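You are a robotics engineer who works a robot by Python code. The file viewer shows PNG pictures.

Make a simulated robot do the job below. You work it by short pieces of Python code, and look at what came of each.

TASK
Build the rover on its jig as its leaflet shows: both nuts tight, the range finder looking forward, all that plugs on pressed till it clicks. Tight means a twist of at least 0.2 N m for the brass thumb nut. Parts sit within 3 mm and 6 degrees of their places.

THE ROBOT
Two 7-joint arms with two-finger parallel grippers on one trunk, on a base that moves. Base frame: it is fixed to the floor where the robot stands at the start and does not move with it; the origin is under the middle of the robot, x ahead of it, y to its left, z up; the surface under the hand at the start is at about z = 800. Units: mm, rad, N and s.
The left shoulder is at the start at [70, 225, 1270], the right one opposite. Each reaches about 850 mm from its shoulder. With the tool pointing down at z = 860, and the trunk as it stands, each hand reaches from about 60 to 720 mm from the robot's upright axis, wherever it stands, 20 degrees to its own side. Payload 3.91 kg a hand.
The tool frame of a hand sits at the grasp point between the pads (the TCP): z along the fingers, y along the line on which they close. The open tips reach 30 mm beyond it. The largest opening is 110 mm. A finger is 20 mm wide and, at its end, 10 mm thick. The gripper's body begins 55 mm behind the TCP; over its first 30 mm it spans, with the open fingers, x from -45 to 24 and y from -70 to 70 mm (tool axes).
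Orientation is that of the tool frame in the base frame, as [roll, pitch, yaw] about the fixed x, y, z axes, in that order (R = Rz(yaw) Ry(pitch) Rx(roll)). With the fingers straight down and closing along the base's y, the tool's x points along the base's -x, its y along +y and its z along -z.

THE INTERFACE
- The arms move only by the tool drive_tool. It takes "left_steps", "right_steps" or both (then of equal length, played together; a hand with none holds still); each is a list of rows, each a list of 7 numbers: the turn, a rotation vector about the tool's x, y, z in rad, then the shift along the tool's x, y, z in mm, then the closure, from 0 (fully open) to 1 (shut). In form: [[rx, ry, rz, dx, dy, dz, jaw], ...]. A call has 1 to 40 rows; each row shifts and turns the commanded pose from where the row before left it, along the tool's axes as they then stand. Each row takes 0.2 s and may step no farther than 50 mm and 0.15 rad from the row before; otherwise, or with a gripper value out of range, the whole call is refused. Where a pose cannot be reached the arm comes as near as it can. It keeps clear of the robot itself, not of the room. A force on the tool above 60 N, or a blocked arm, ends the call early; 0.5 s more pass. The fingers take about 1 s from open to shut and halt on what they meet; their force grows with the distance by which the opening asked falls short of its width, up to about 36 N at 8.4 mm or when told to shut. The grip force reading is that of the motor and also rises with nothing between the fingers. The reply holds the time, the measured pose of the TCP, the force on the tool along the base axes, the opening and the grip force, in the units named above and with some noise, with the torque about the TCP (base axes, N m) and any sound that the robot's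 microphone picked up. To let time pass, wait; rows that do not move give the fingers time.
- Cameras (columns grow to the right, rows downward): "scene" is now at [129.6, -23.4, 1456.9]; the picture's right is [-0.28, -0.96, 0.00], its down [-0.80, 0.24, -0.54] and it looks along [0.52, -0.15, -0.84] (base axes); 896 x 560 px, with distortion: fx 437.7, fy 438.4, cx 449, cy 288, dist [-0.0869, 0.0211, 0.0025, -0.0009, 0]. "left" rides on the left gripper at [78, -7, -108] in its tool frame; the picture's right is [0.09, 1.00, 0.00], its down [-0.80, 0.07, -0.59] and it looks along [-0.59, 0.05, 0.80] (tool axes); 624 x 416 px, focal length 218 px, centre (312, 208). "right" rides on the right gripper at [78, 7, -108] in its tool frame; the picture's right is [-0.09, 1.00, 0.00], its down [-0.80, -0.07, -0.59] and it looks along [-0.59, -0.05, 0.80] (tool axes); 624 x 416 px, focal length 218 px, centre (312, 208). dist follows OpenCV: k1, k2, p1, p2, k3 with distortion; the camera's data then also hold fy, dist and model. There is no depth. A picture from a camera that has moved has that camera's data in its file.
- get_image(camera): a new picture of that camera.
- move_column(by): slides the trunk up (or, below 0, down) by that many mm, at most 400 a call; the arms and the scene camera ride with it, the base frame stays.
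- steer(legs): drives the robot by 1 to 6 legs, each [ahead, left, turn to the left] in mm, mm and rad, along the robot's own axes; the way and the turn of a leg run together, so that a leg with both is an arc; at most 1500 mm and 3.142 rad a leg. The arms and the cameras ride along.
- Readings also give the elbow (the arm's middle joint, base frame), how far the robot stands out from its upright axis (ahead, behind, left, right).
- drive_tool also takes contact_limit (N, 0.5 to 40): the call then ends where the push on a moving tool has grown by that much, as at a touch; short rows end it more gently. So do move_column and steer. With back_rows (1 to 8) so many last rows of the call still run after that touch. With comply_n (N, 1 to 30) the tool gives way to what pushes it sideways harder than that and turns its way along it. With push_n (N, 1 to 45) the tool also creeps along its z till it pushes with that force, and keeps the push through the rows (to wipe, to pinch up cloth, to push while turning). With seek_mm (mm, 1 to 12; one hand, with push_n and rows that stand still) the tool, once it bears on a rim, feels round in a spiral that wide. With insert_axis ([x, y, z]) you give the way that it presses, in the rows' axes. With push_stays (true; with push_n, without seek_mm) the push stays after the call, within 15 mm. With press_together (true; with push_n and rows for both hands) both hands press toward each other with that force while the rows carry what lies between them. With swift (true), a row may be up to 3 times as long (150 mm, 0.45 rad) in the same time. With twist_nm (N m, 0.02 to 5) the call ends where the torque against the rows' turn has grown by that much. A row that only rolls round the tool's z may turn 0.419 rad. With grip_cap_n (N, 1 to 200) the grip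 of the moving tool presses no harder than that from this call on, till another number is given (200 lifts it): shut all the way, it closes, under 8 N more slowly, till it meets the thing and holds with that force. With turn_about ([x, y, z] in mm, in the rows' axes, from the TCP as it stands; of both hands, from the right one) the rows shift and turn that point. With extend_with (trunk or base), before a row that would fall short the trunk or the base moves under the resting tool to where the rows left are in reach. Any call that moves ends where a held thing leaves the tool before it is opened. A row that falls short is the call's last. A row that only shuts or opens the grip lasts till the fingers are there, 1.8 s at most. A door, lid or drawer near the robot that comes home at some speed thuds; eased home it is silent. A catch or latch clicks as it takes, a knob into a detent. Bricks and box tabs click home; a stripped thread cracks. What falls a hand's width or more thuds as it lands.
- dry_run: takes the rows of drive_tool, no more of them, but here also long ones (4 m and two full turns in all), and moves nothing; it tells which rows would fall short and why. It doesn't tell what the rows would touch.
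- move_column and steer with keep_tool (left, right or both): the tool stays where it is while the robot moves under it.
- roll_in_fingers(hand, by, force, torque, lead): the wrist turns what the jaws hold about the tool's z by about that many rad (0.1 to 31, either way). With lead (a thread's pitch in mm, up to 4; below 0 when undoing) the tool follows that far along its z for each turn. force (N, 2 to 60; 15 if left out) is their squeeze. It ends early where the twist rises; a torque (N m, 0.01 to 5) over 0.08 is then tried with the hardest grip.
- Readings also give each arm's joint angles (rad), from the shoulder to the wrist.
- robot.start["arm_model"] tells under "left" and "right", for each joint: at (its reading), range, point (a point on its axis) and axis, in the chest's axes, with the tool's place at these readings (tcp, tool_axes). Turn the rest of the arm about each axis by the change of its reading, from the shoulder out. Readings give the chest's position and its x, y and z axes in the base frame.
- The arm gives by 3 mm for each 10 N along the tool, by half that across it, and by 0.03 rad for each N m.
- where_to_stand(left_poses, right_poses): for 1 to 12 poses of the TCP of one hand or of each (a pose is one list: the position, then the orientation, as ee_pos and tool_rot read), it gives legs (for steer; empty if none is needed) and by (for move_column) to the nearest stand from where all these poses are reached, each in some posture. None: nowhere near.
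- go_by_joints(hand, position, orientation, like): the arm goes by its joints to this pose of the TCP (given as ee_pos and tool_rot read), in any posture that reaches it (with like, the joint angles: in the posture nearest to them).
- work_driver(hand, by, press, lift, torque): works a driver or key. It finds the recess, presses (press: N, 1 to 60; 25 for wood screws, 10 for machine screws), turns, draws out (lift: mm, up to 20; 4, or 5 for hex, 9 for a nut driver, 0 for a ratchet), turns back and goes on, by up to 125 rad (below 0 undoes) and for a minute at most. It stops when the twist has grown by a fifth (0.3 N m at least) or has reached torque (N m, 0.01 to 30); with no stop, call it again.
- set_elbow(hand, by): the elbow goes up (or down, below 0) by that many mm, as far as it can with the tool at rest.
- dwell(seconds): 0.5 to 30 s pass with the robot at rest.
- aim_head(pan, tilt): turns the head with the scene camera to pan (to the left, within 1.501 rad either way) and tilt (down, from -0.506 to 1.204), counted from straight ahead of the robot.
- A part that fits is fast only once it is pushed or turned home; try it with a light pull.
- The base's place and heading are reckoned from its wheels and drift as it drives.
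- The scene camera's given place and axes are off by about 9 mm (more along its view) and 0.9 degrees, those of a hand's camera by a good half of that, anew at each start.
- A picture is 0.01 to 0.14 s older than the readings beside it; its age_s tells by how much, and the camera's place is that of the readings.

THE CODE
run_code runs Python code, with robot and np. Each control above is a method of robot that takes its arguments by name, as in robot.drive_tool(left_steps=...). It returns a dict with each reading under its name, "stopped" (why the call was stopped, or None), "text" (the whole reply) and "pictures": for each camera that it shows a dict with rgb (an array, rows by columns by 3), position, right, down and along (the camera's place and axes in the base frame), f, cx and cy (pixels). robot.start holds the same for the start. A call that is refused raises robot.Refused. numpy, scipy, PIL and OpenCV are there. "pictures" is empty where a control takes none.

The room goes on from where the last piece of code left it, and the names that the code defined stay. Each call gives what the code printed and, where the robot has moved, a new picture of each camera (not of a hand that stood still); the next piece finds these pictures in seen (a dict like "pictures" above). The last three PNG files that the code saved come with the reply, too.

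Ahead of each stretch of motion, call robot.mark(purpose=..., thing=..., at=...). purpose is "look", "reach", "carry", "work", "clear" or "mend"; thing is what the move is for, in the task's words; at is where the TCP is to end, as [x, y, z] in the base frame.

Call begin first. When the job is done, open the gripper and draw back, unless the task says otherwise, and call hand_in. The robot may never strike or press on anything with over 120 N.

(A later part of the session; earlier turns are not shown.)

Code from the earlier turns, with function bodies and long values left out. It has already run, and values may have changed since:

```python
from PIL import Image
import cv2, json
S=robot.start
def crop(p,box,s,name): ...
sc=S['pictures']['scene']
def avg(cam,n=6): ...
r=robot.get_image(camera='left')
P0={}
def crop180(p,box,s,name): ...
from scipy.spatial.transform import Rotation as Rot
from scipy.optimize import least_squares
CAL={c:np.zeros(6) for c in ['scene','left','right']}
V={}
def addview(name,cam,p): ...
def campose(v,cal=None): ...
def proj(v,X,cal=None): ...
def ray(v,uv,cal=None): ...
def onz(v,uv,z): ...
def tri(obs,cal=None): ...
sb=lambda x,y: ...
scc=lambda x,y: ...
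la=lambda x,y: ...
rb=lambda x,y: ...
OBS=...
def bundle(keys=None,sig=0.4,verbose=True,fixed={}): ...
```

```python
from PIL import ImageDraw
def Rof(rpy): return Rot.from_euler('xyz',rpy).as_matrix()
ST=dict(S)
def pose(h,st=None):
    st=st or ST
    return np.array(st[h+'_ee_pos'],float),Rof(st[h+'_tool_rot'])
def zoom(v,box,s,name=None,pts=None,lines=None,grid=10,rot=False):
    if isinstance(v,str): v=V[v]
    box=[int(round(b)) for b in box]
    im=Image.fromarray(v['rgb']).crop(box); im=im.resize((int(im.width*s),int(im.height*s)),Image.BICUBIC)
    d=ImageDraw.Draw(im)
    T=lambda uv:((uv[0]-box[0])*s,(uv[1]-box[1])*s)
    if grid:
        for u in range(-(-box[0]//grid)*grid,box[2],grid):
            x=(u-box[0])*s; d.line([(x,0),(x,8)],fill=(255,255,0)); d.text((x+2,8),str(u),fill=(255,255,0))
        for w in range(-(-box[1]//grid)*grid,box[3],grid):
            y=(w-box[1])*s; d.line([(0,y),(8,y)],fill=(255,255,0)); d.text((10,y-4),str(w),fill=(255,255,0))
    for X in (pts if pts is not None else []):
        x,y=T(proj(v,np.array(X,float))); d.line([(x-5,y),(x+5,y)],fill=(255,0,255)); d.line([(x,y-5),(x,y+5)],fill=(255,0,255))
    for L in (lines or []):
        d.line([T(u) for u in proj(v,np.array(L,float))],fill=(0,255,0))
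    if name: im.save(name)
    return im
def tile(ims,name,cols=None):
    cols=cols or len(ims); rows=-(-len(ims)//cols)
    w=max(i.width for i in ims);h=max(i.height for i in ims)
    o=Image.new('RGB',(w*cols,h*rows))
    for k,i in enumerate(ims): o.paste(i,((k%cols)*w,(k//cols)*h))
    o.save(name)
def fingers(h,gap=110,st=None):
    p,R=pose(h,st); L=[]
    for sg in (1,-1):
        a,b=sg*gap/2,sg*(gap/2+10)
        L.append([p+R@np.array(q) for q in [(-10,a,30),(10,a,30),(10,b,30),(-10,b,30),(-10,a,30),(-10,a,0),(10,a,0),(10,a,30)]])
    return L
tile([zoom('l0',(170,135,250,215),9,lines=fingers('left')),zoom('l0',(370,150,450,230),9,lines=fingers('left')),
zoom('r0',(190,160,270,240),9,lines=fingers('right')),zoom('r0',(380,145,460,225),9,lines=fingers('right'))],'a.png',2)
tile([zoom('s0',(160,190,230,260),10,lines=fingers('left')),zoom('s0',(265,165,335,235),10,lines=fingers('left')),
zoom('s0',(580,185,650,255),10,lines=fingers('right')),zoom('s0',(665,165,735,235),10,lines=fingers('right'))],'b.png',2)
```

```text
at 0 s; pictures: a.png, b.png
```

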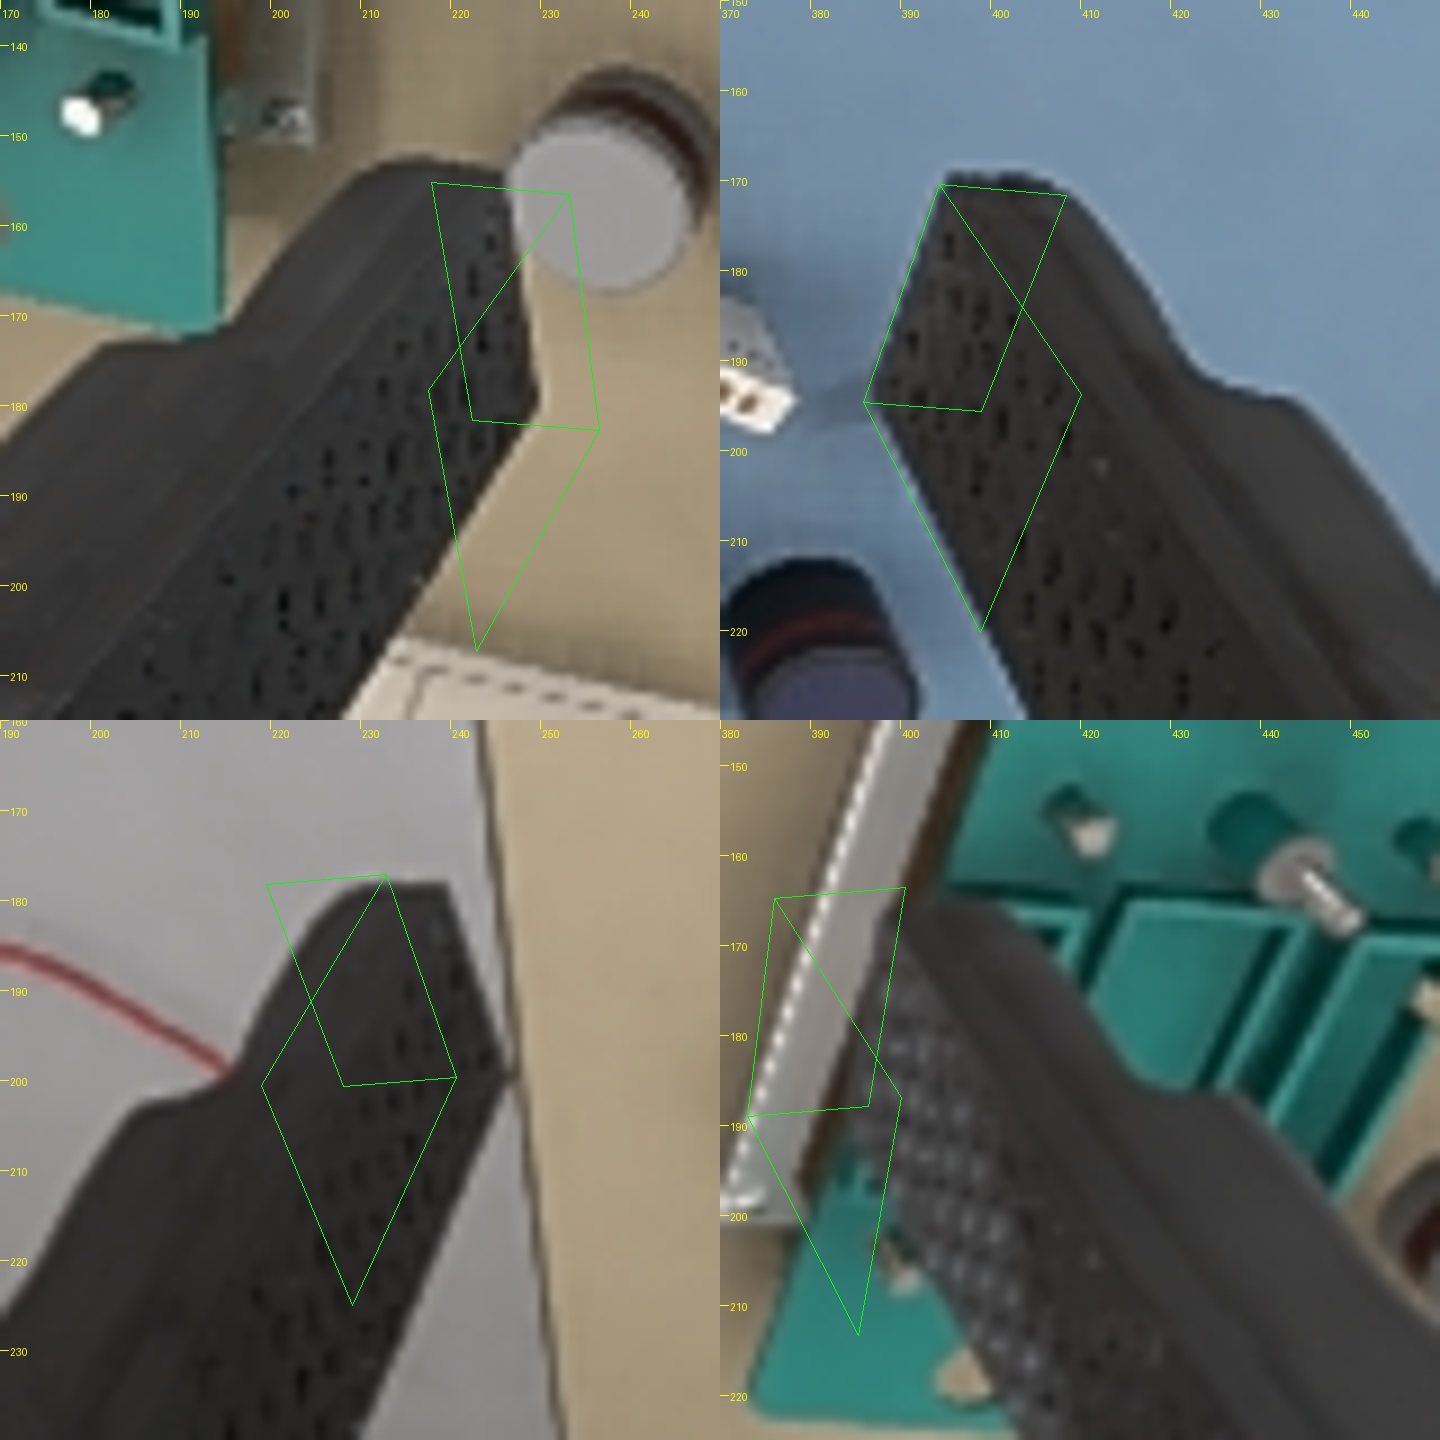

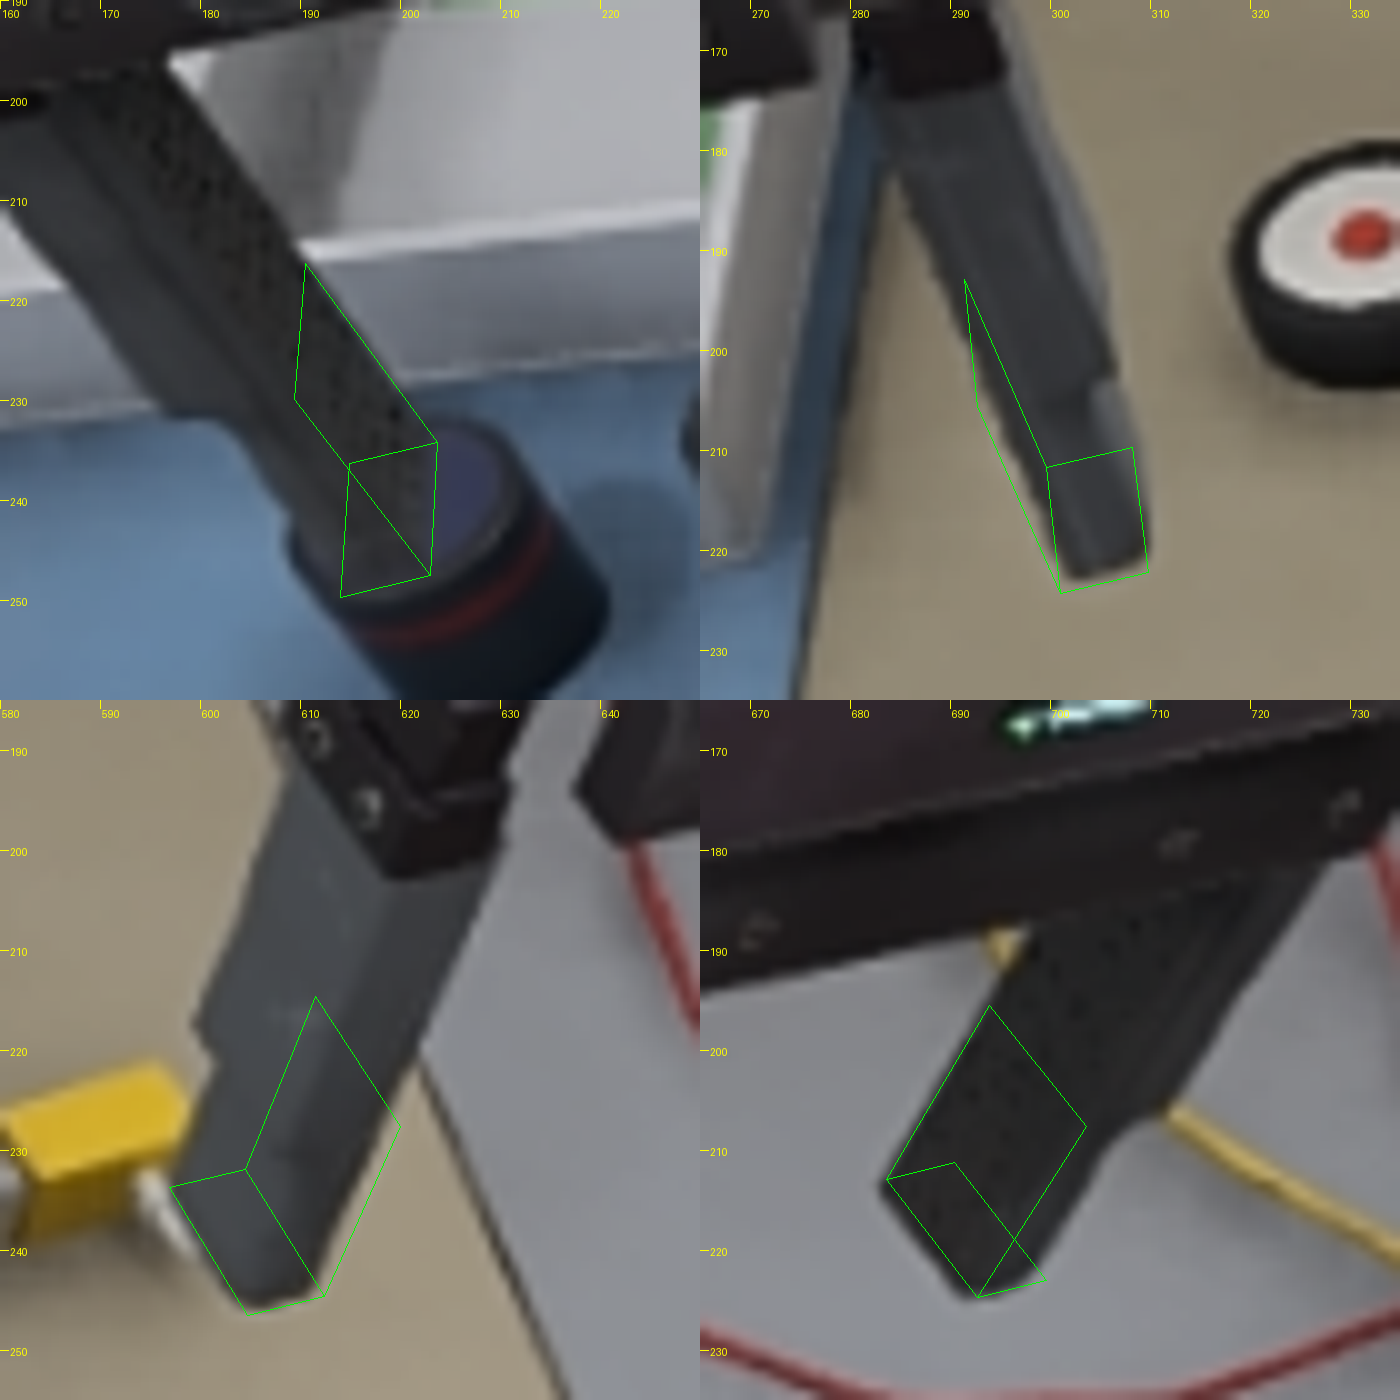

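```python
# nominal mounts
def nominal(h):
    s=1 if h=='left' else -1
    return np.array([78,-7*s,-108.])
for h in ['left','right']:
    p,R=pose(h); v=V[h[0]+'0']
    print(h,R.T@(v['position']-p)); print((R.T@np.array([v['right'],v['down'],v['along']]).T).T.round(4).tolist())
MOUNT={}
for h,s in (('left',1),('right',-1)):
    rr=np.array([0.0886*s,0.9961,0]); al=np.array([-0.5914,0.0526*s,0.8046]); al/=np.linalg.norm(al); rr-=al*(al@rr); rr/=np.linalg.norm(rr)
    MOUNT[h]=(np.array([rr,np.cross(al,rr),al]).T,nominal(h))
def toolof(v):
    if isinstance(v,str): v=V[v]
    R=np.array([v['right'],v['down'],v['along']]).T; U,_,Vt=np.linalg.svd(R); R=U@Vt
    Rm,tm=MOUNT[v['cam']]; Rt=R@Rm.T
    return v['position']-Rt@tm,Rt
print(toolof('l0'),toolof('r0'))
FIX={}
def addfix(name,hv,q,obs,sd=0.4):
    p,R=toolof(hv); FIX[name]=(p+R@np.array(q,float),sd); OBS[name]=obs
addfix('Lm+','l0',(10,-55,30),{'l0':(226.2,154.0),'s0':(301.4,223.3)})
addfix('Lm-','l0',(-10,-55,30),{'l0':(230,180.2)})
addfix('Lp+','l0',(10,55,30),{'l0':(395,169.2)})
addfix('Lp-','l0',(-10,55,30),{'l0':(386.5,194.3),'s0':(203.7,234.5)})
addfix('Rm+','r0',(10,-55,30),{'r0':(239.6,178.0),'s0':(691.5,225)})
addfix('Rm-','r0',(-10,-55,30),{'r0':(246.6,200.2),'s0':(683,213.5)})
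addfix('Rp+','r0',(10,55,30),{'r0':(398.3,165.3),'s0':(611.5,244.5)})
addfix('Rp-','r0',(-10,55,30),{'r0':(394,189.5)})
def bundle(keys=None,sig=0.4,verbose=True,show=None):
    keys=[k for k in (keys or OBS) if len(OBS[k])>=2 or k in FIX]
    cams=list(CAL); n=6*len(cams)
    x0=np.r_[np.concatenate([CAL[c] for c in cams]),np.concatenate([FIX[k][0] if k in FIX else tri(OBS[k]) for k in keys])]
    byv={}
    for j,k in enumerate(keys):
        for v,uv in OBS[k].items(): byv.setdefault(v,([],[])); byv[v][0].append(j); byv[v][1].append(uv)
    def f(x):
        cal={c:x[6*i:6*i+6] for i,c in enumerate(cams)}; r=[]; X=x[n:].reshape(-1,3)
        for c in cams:
            s=1 if c.startswith('scene') else .6
            r+=list(cal[c][:3]/(0.012*s))+list(cal[c][3:]/(np.array([7,7,11])*s))
        for v,(js,uvs) in byv.items(): r+=list(((proj(v,X[js],cal)-np.array(uvs))/V[v].get('sig',sig)).ravel())
        for j,k in enumerate(keys):
            if k in FIX: r+=list((X[j]-FIX[k][0])/FIX[k][1])
        return np.array(r)
    s=least_squares(f,x0,loss='soft_l1',f_scale=2,x_scale='jac')
    for i,c in enumerate(cams): CAL[c]=s.x[6*i:6*i+6]
    cov=np.linalg.inv(s.jac.T@s.jac); sd=np.sqrt(np.diag(cov))
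    PT={k:s.x[n+3*j:n+3+3*j] for j,k in enumerate(keys)}
    if verbose:
        for i,c in enumerate(cams): print(c,np.degrees(CAL[c][:3]),CAL[c][3:],'sd',np.degrees(sd[6*i:6*i+3]),sd[6*i+3:6*i+6])
        for j,k in enumerate(keys):
            if show is None or k in show: print(k,PT[k],'sd',sd[n+3*j:n+3+3*j].round(1),{v:round(float(np.linalg.norm(proj(v,PT[k])-uv)),1) for v,uv in OBS[k].items()})
    return PT
PT=bundle()
def ortho(v,z,c,half,s=4,ang=0,name=None,grid=20,pts=None):
    # top view: image up = direction ang, labels in rotated frame relative to c
    if isinstance(v,str): v=V[v]
    hu,hw=half; u=np.array([np.cos(ang),np.sin(ang),0]); w=np.array([-np.sin(ang),np.cos(ang),0])
    a=hu-(np.arange(int(2*hu*s))+.5)/s; b=hw-(np.arange(int(2*hw*s))+.5)/s
    A,B=np.meshgrid(a,b,indexing='ij'); X=np.array([c[0],c[1],z])+A[...,None]*u+B[...,None]*w
    uv=proj(v,X.reshape(-1,3)).reshape(A.shape+(2,)).astype(np.float32)-0.5
    im=Image.fromarray(cv2.remap(v['rgb'],uv[...,0],uv[...,1],cv2.INTER_CUBIC)); d=ImageDraw.Draw(im)
    if grid:
        for i in range(-int(hu//grid)*grid,int(hu)+1,grid):
            d.text((2,(hu-i)*s-4),str(i),fill=(255,255,0))
            for j in range(-int(hw//grid)*grid,int(hw)+1,grid):
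                x,y=(hw-j)*s,(hu-i)*s; d.line([(x-3,y),(x+3,y)],fill=(255,255,0)); d.line([(x,y-3),(x,y+3)],fill=(255,255,0))
        for j in range(-int(hw//grid)*grid,int(hw)+1,grid): d.text(((hw-j)*s-6,2),str(j),fill=(255,255,0))
    if name: im.save(name)
    return im
ortho('s0',820,(600,-150),(300,400),1.8,0,'a.png',50)
for uv in [(577,149),(568,140),(568,152),(331,188.5)]: print(onz('s0',uv,822))
print([onz('s0',uv,810) for uv in [(252,390),(673,345),(578,124),(280,149)]])
```

```text
left [  76.7    -6.48 -108.73]
[[0.0894, 0.9959, -0.0032], [-0.8007, 0.0699, -0.595], [-0.5924, 0.0558, 0.8037]]
right [  77.92    8.08 -109.06]
[[-0.0878, 0.9961, -0.0039], [-0.8007, -0.0729, -0.5947], [-0.5928, -0.0491, 0.8039]]
(array([ 498.62,  118.34, 1123.15]), array([[-1., -0.,  0.],
       [-0.,  1.,  0.],
       [-0.,  0., -1.]])) (array([ 391.16, -329.45, 1091.55]), array([[-1., -0., -0.],
       [-0.,  1.,  0.],
       [ 0.,  0., -1.]]))
scene [-0.17 -1.28  0.2 ] [-8.54  1.27 -3.3 ] sd [0.27 0.18 0.07] [1.96 2.39 0.65]
left [ 0.2  -0.16 -0.37] [1.34 3.84 9.96] sd [0.27 0.18 0.1 ] [0.6  0.73 0.63]
right [-0.31  0.06 -0.01] [-4.72 -2.35  0.49] sd [0.27 0.19 0.1 ] [0.66 0.8  0.67]
nutL [507.1  169.78 813.73] sd [1.7 1.2 2.8] {'s0': 0.2, 'l0': 0.2, 'r0': 0.2}
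wh1 [516.77  66.27 817.85] sd [1.6 0.8 2.3] {'s0': 0.1, 'l0': 0.1, 'r0': 0.1}
nutR [ 400.88 -419.25  812.3 ] sd [1.6 1.7 3.3] {'s0': 0.1, 'r0': 0.1}
dh_near [ 401.44 -319.2   817.17] sd [1.4 1.  2.4] {'s0': 0.1, 'r0': 0.1}
dh_far [ 503.65 -338.44  815.83] sd [1.6 1.2 2.4] {'s0': 0.1, 'r0': 0.3, 'l0': 0.3}
studF [ 483.48 -123.28  883.57] sd [1.1 0.6 1.5] {'s0': 0.2, 'l0': 0.2, 'r0': 0.4}
lidar [612.89 -17.28 827.22] sd [1.8 0.8 2.4] {'s0': 0.2, 'l0': 0.5, 'r0': 0.4}
caster [635.42 165.71 833.15] sd [2.3 1.3 3. ] {'s0': 0.3, 'l0': 0.2, 'r0': 0.6}
rearhole [ 619.25 -146.46  841.16] sd [2.  1.2 2.7] {'s0': 0.0, 'l0': 0.0}
dpost [ 448.03 -352.6   826.05] sd [1.7 1.2 2.8] {'s0': 0.1, 'r0': 0.1}
pinFL [489.09 -88.87 856.16] sd [1.2 0.6 1.7] {'s0': 0.1, 'l0': 0.1, 'r0': 0.0}
pinFR [ 477.36 -157.71  855.89] sd [1.2 0.6 1.6] {'s0': 0.1, 'l0': 0.1, 'r0': 0.1}
pinBL [ 591.03 -106.3   855.01] sd [1.8 1.  2.5] {'s0': 0.2, 'l0': 0.2}
pinBR [ 578.91 -175.07  854.75] sd [1.7 1.2 2.4] {'s0': 0.1, 'l0': 0.1}
sock [ 451.57 -117.88  852.58] sd [1.2 0.6 1.6] {'s0': 0.6, 'l0': 0.4, 'r0': 0.1}
leafBR [ 689.74 -407.92  799.56] sd [2.5 1.9 3.2] {'s0': 0.5, 'l0': 0.3, 'r0': 0.3}
leafBL [773.93   2.87 800.26] sd [4.8 1.3 5.5] {'s0': 0.1, 'l0': 0.1}
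Lm+ [ 488.8    63.35 1093.08] sd [0.3 0.3 0.4] {'l0': 0.1, 's0': 0.4}
Lm- [ 508.19   63.27 1092.77] sd [0.4 0.3 0.4] {'l0': 0.3}
Lp+ [ 488.81  173.48 1093.46] sd [0.3 0.3 0.4] {'l0': 0.1}
Lp- [ 508.57  173.67 1093.29] sd [0.3 0.3 0.4] {'l0': 0.3, 's0': 0.7}
Rm+ [ 381.39 -384.32 1061.49] sd [0.3 0.3 0.4] {'r0': 0.2, 's0': 0.1}
Rm- [ 400.87 -384.54 1061.35] sd [0.3 0.3 0.4] {'r0': 0.2, 's0': 0.1}
Rp+ [ 381.37 -274.23 1061.79] sd [0.3 0.3 0.4] {'r0': 0.1, 's0': 0.2}
Rp- [ 401.01 -274.37 1061.59] sd [0.3 0.3 0.4] {'r0': 0.1}
[ 798.01 -486.13  822.  ]
[ 831.86 -480.09  822.  ]
[ 794.3  -462.52  822.  ]
[834.42  52.17 822.  ]
[array([441.64, 233.29, 810.  ]), array([ 322.89, -439.6 ,  810.  ]), array([ 892.83, -537.38,  810.  ]), array([1015.73,  152.38,  810.  ])]
at 0 s; pictures: a.png
```

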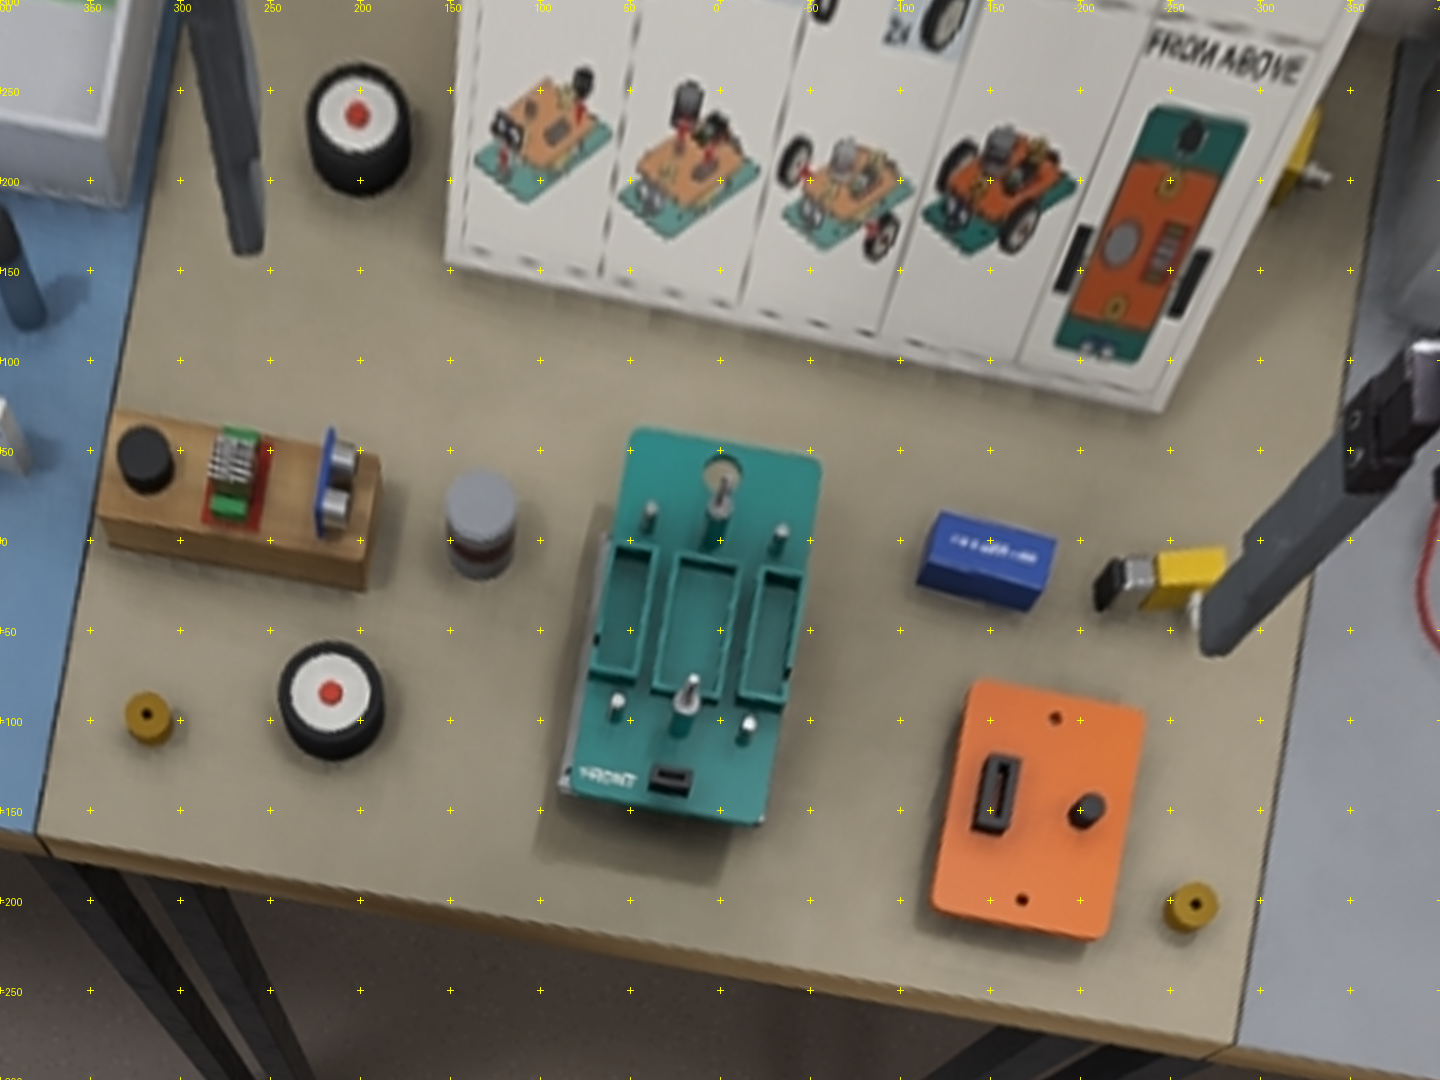

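```python
a,b=PT['leafBR'],PT['leafBL']; e=(b-a)/np.linalg.norm(b-a); print(e,np.linalg.norm(b-a))
def onplane(v,uv,p0,n):
    t,d=ray(v,uv); return t+d*((p0-t)@n)/(d@n)
TR=onplane('s0',(330+1204/5,30+41/5),a,e); TL=onplane('s0',(330+46/5,30+100/5),b,e)
print(TR,TL,np.linalg.norm(TR-a),np.linalg.norm(TL-b))
print('leaflet pts',tri({'s0':(330+1056/5,30+635/5),'l0':la(216,739)}),tri({'s0':(330+1090/5,30+292/5),'l0':la(38,960)}))
zoom('s0',(540,80,680,190),10,'a.png',grid=10)
ang=np.radians(-9.7)
C0=np.mean([PT[k] for k in ['pinFL','pinFR','pinBL','pinBR']],0); print(C0)
tile([ortho(v,841.5,C0,(110,70),4,ang) for v in ['s0','l0','r0']],'b.png')
zoom('s0',(0,0,896,560),1.7,'c.png',grid=50)
```

```text
[0.2  0.98 0.  ] 419.3277970606751
[ 836.61 -438.46 1057.23] [ 927.24  -28.99 1055.92] 298.150641096594 299.805504336519
leaflet pts [ 741.79 -368.19  873.51] [ 802.14 -390.48  983.83]
[ 534.1  -131.99  855.45]
at 0 s; pictures: a.png, b.png, c.png
```

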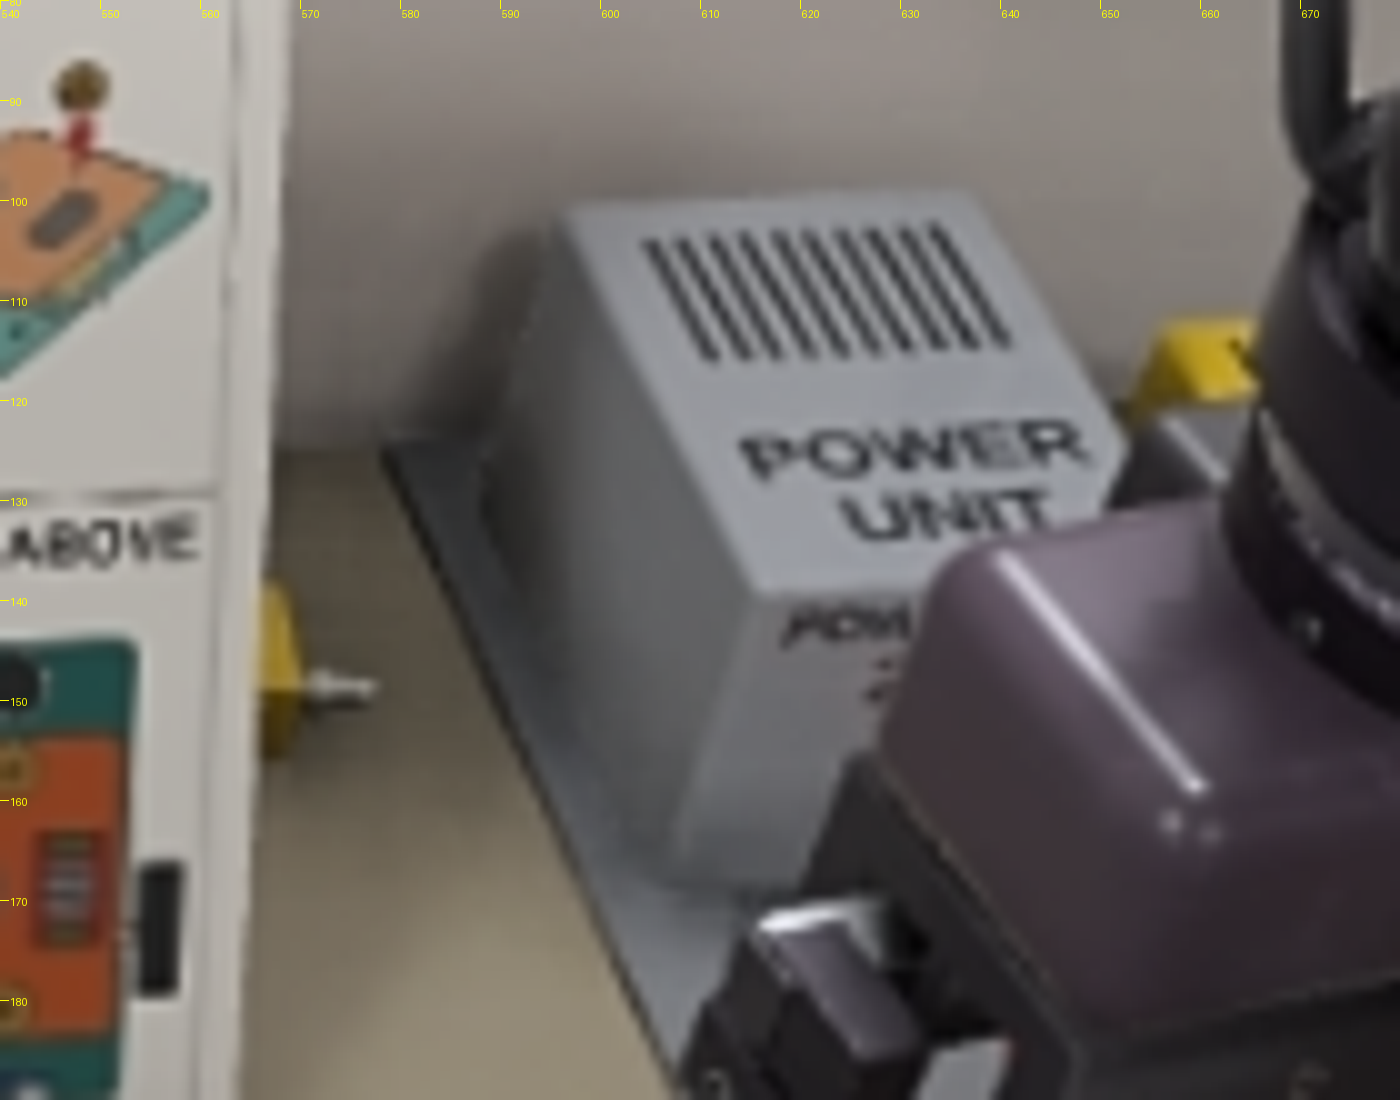

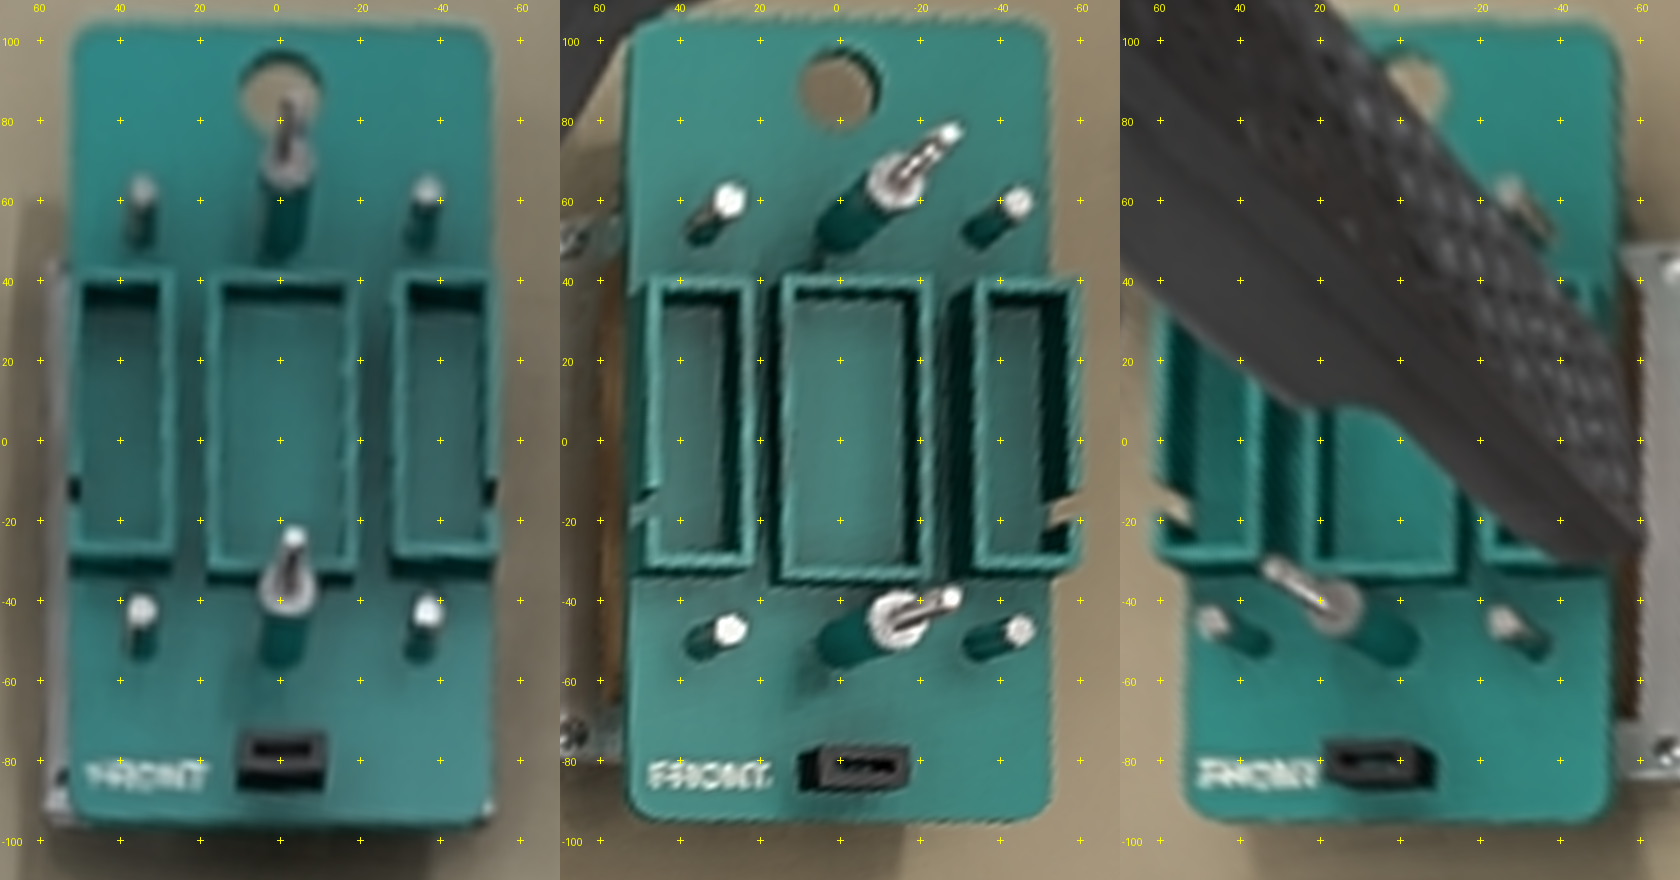

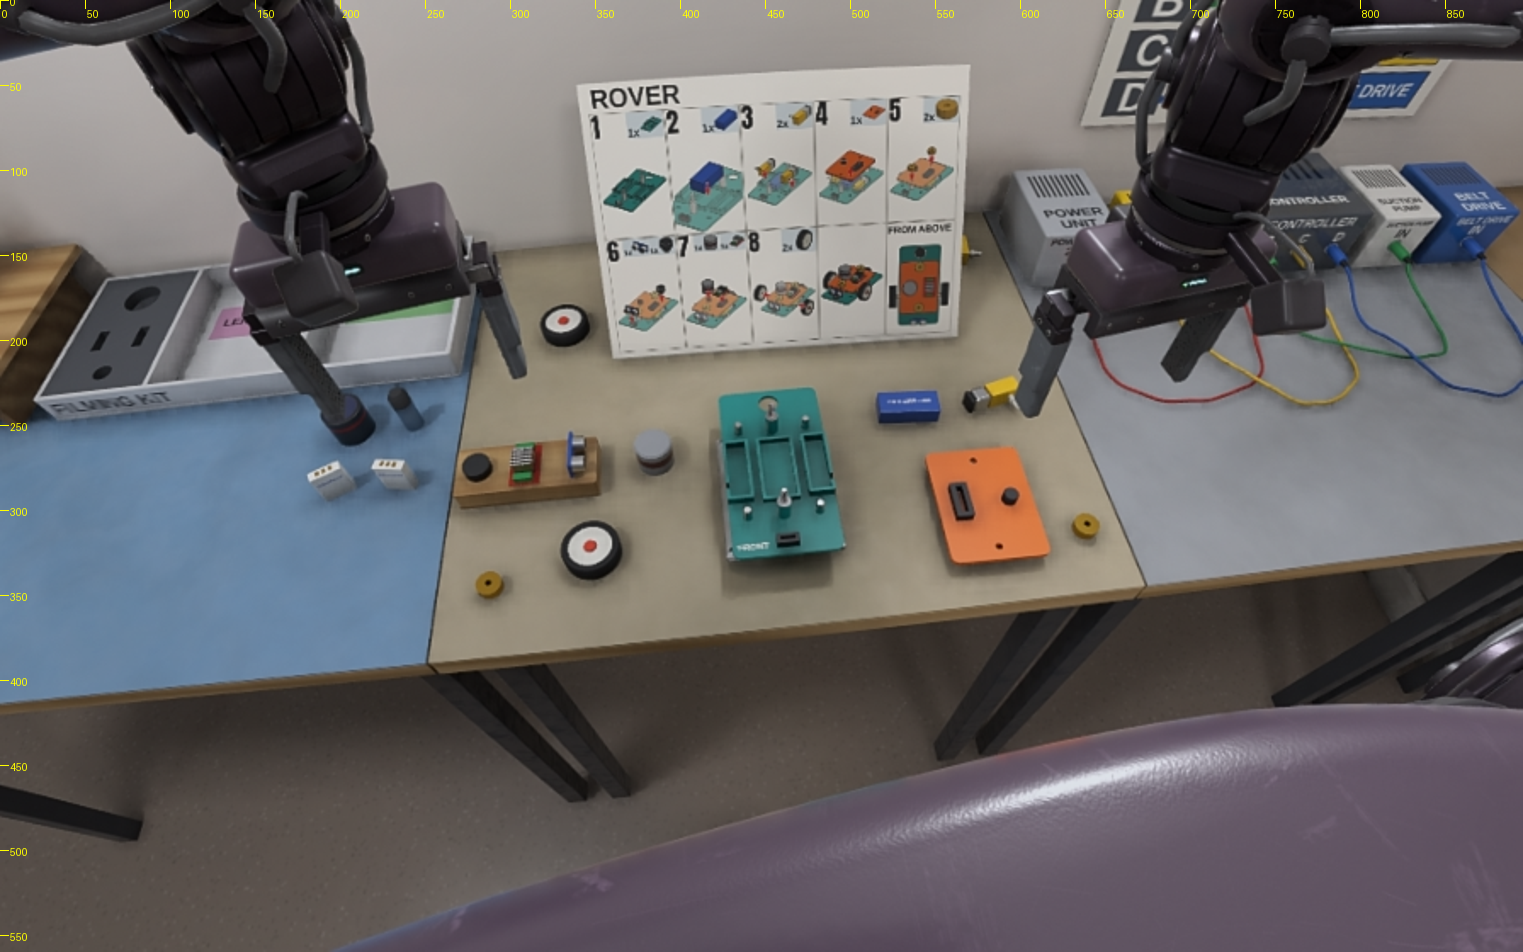

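```python
for uv,z in [((570,148.3),822),((567.8,138.2),822),((577.6,148.8),811),((568.6,155.6),800),((607,167),802),((588,128),802)]: print(uv,onz('s0',uv,z))
pb=onz('s0',(607,167),802); t,d=ray('s0',(615,139.5)); s=np.linalg.norm(pb[:2]-t[:2])/np.linalg.norm(d[:2]); print('power top',t+s*d)
tile([ortho(v,820,(590,-345),(45,95),4,0) for v in ['s0','l0','r0']],'a.png',1)
tile([ortho(v,816,(452,-329),(80,65),4,np.radians(-10.6)) for v in ['s0','l0','r0']],'b.png')
tile([ortho(v,826,(625,80),(45,130),5,np.radians(-10)) for v in ['s0','l0','r0']],'c.png',1)
```

```text
(570, 148.3) [ 804.45 -472.13  822.  ]
(567.8, 138.2) [ 837.79 -482.37  822.  ]
(577.6, 148.8) [ 809.81 -495.89  811.  ]
(568.6, 155.6) [ 805.61 -474.04  800.  ]
(607, 167) [ 745.63 -538.85  802.  ]
(588, 128) [ 881.7  -560.25  802.  ]
power top [ 747.63 -536.5   875.66]
at 0 s; pictures: a.png, b.png, c.png
```

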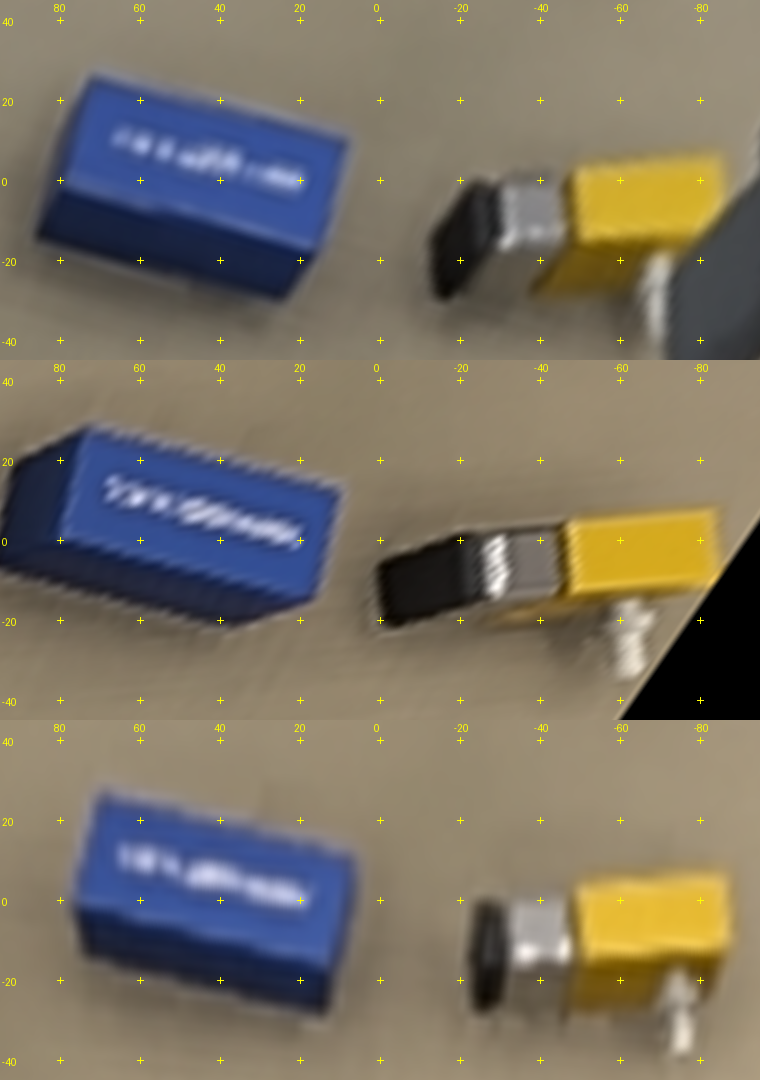

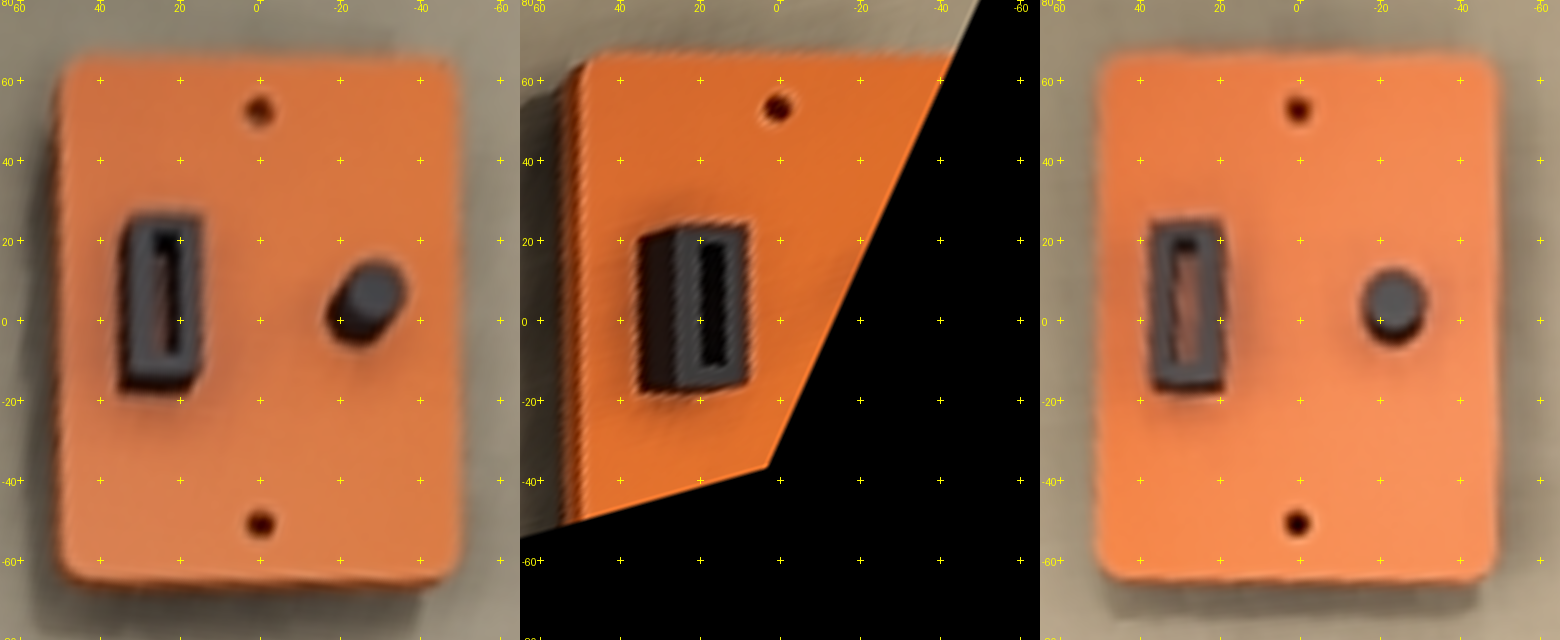

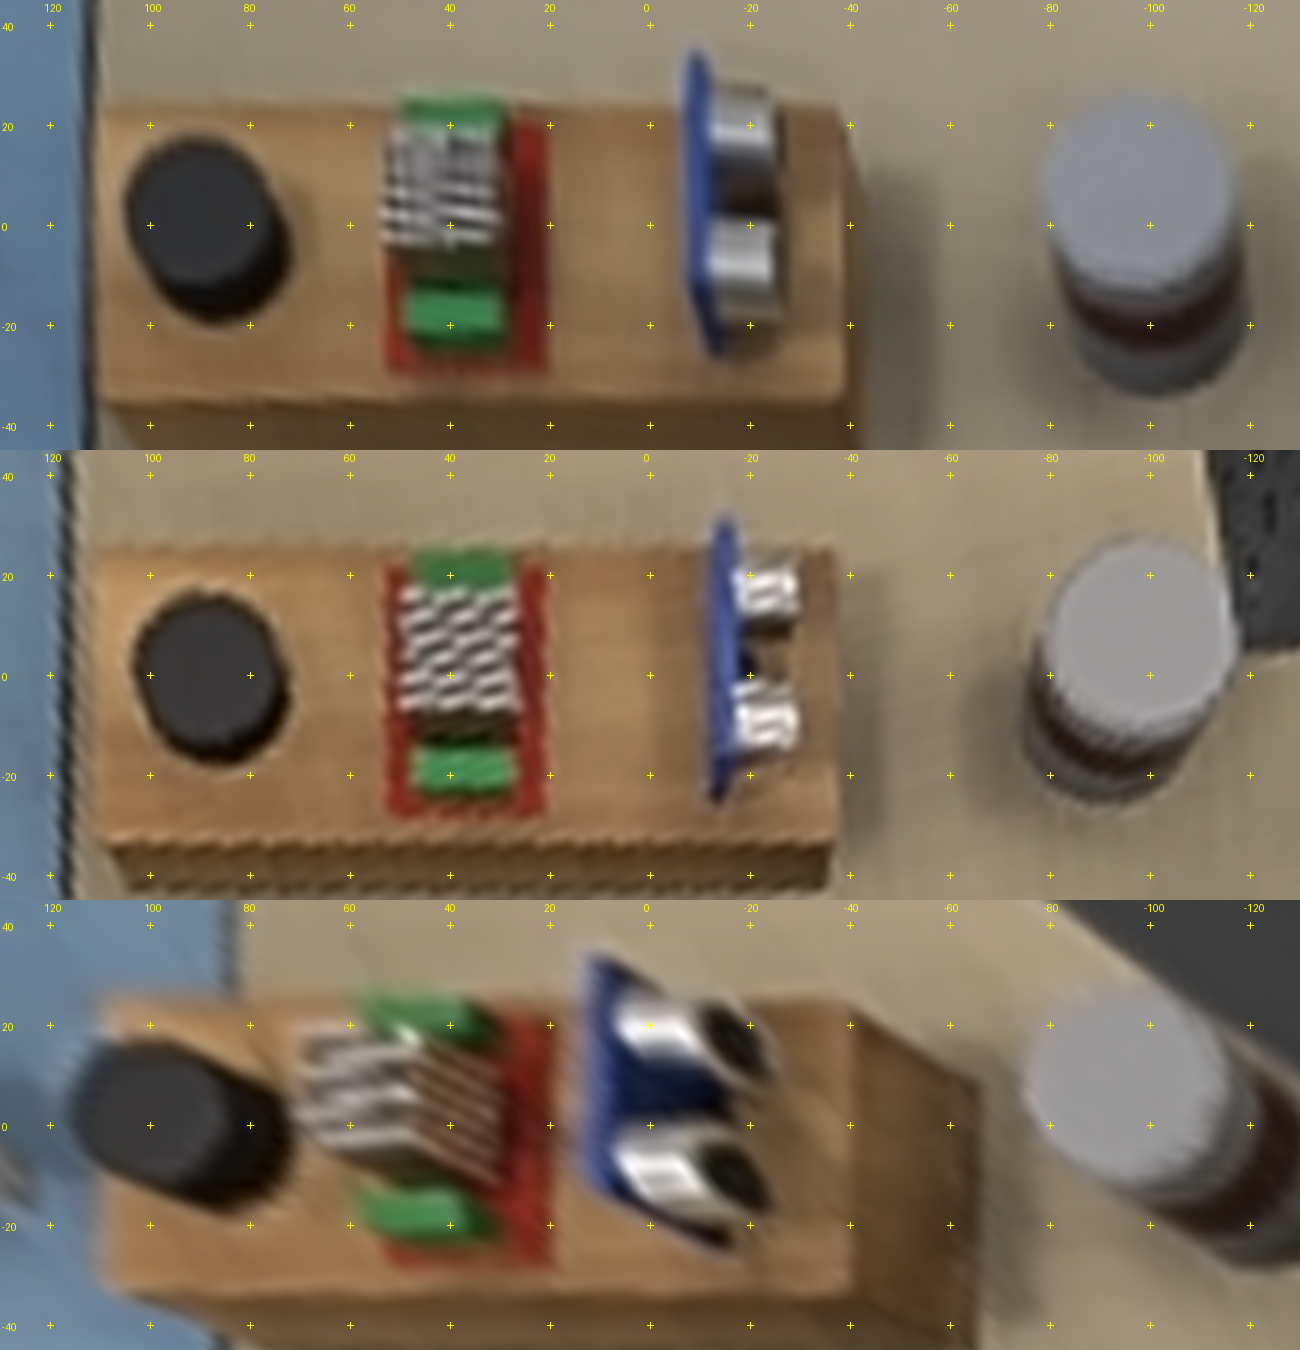

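```python
def TR_(yaw,tilt=0):
    # tool down, camera side toward yaw (deg); tilt>0 leans the wrist toward the camera side
    return Rot.from_euler('z',yaw,degrees=True).as_matrix()@Rot.from_euler('y',tilt,degrees=True).as_matrix()@np.diag([1,-1,-1.])
def PS(p,R): return [float(x) for x in list(p)+list(Rot.from_matrix(R).as_euler('xyz'))]
print(TR_(180,20))
m2=PS((835,-480,842),TR_(253,15))
w2=PS((832,52,828),TR_(170,20))
for nm,kw in [('m2',dict(right_poses=[m2])),('w2',dict(left_poses=[w2])),('both',dict(right_poses=[m2],left_poses=[w2])),
 ('all',dict(right_poses=[m2,PS((452,-329,838),TR_(170)),PS((534,-132,890),TR_(350)),PS((401,-419,832),TR_(200)),PS((527,-178,884),TR_(260,15)),PS((510,66,828),TR_(200,20)),PS((500,-215,860),TR_(260,70))],
  left_poses=[w2,PS((635,165,857),TR_(170)),PS((452,-118,890),TR_(170)),PS((530,-45,860),TR_(80,70)),PS((620,-146,875),TR_(120))]))]:
    try: r=robot.where_to_stand(**kw); print(nm,r['text'])
    except Exception as ex: print(nm,ex)
for z in (100,200,300): print(z,[onz('r0',uv,z) for uv in [(358,2),(378,16),(425,14),(440,2)]])
for uv in [(343,470),(365,468),(555,445),(580,443)]: print(onz('s0',uv,0))
zoom('r0',(230,0,624,120),3.5,'a.png',grid=20)
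```

```text
[[-0.94  0.    0.34]
 [ 0.    1.   -0.  ]
 [-0.34  0.   -0.94]]
m2 legs: [[300.0, -75.0, 0.0]]
by: -100.0
w2 legs: [[225.0, 0.0, 0.0]]
by: -100.0
both legs: [[300.0, -75.0, 0.0]]
by: -100.0
all legs: [[225.0, -75.0, 0.0]]
by: 0.0
100 [array([ 198.73, -144.05,  100.  ]), array([244.49, -66.98, 100.  ]), array([254.25, 109.5 , 100.  ]), array([225.11, 157.33, 100.  ])]
200 [array([ 208.98, -160.74,  200.  ]), array([250.57, -90.69, 200.  ]), array([259.43,  69.72, 200.  ]), array([232.95, 113.19, 200.  ])]
300 [array([ 219.22, -177.43,  300.  ]), array([ 256.64, -114.4 ,  300.  ]), array([264.62,  29.93, 300.  ]), array([240.8 ,  69.05, 300.  ])]
[477.92 268.47   0.  ]
[465.08 199.14   0.  ]
[ 362.17 -407.9     0.  ]
[ 344.06 -488.65    0.  ]
at 0 s; pictures: scene, a.png
```

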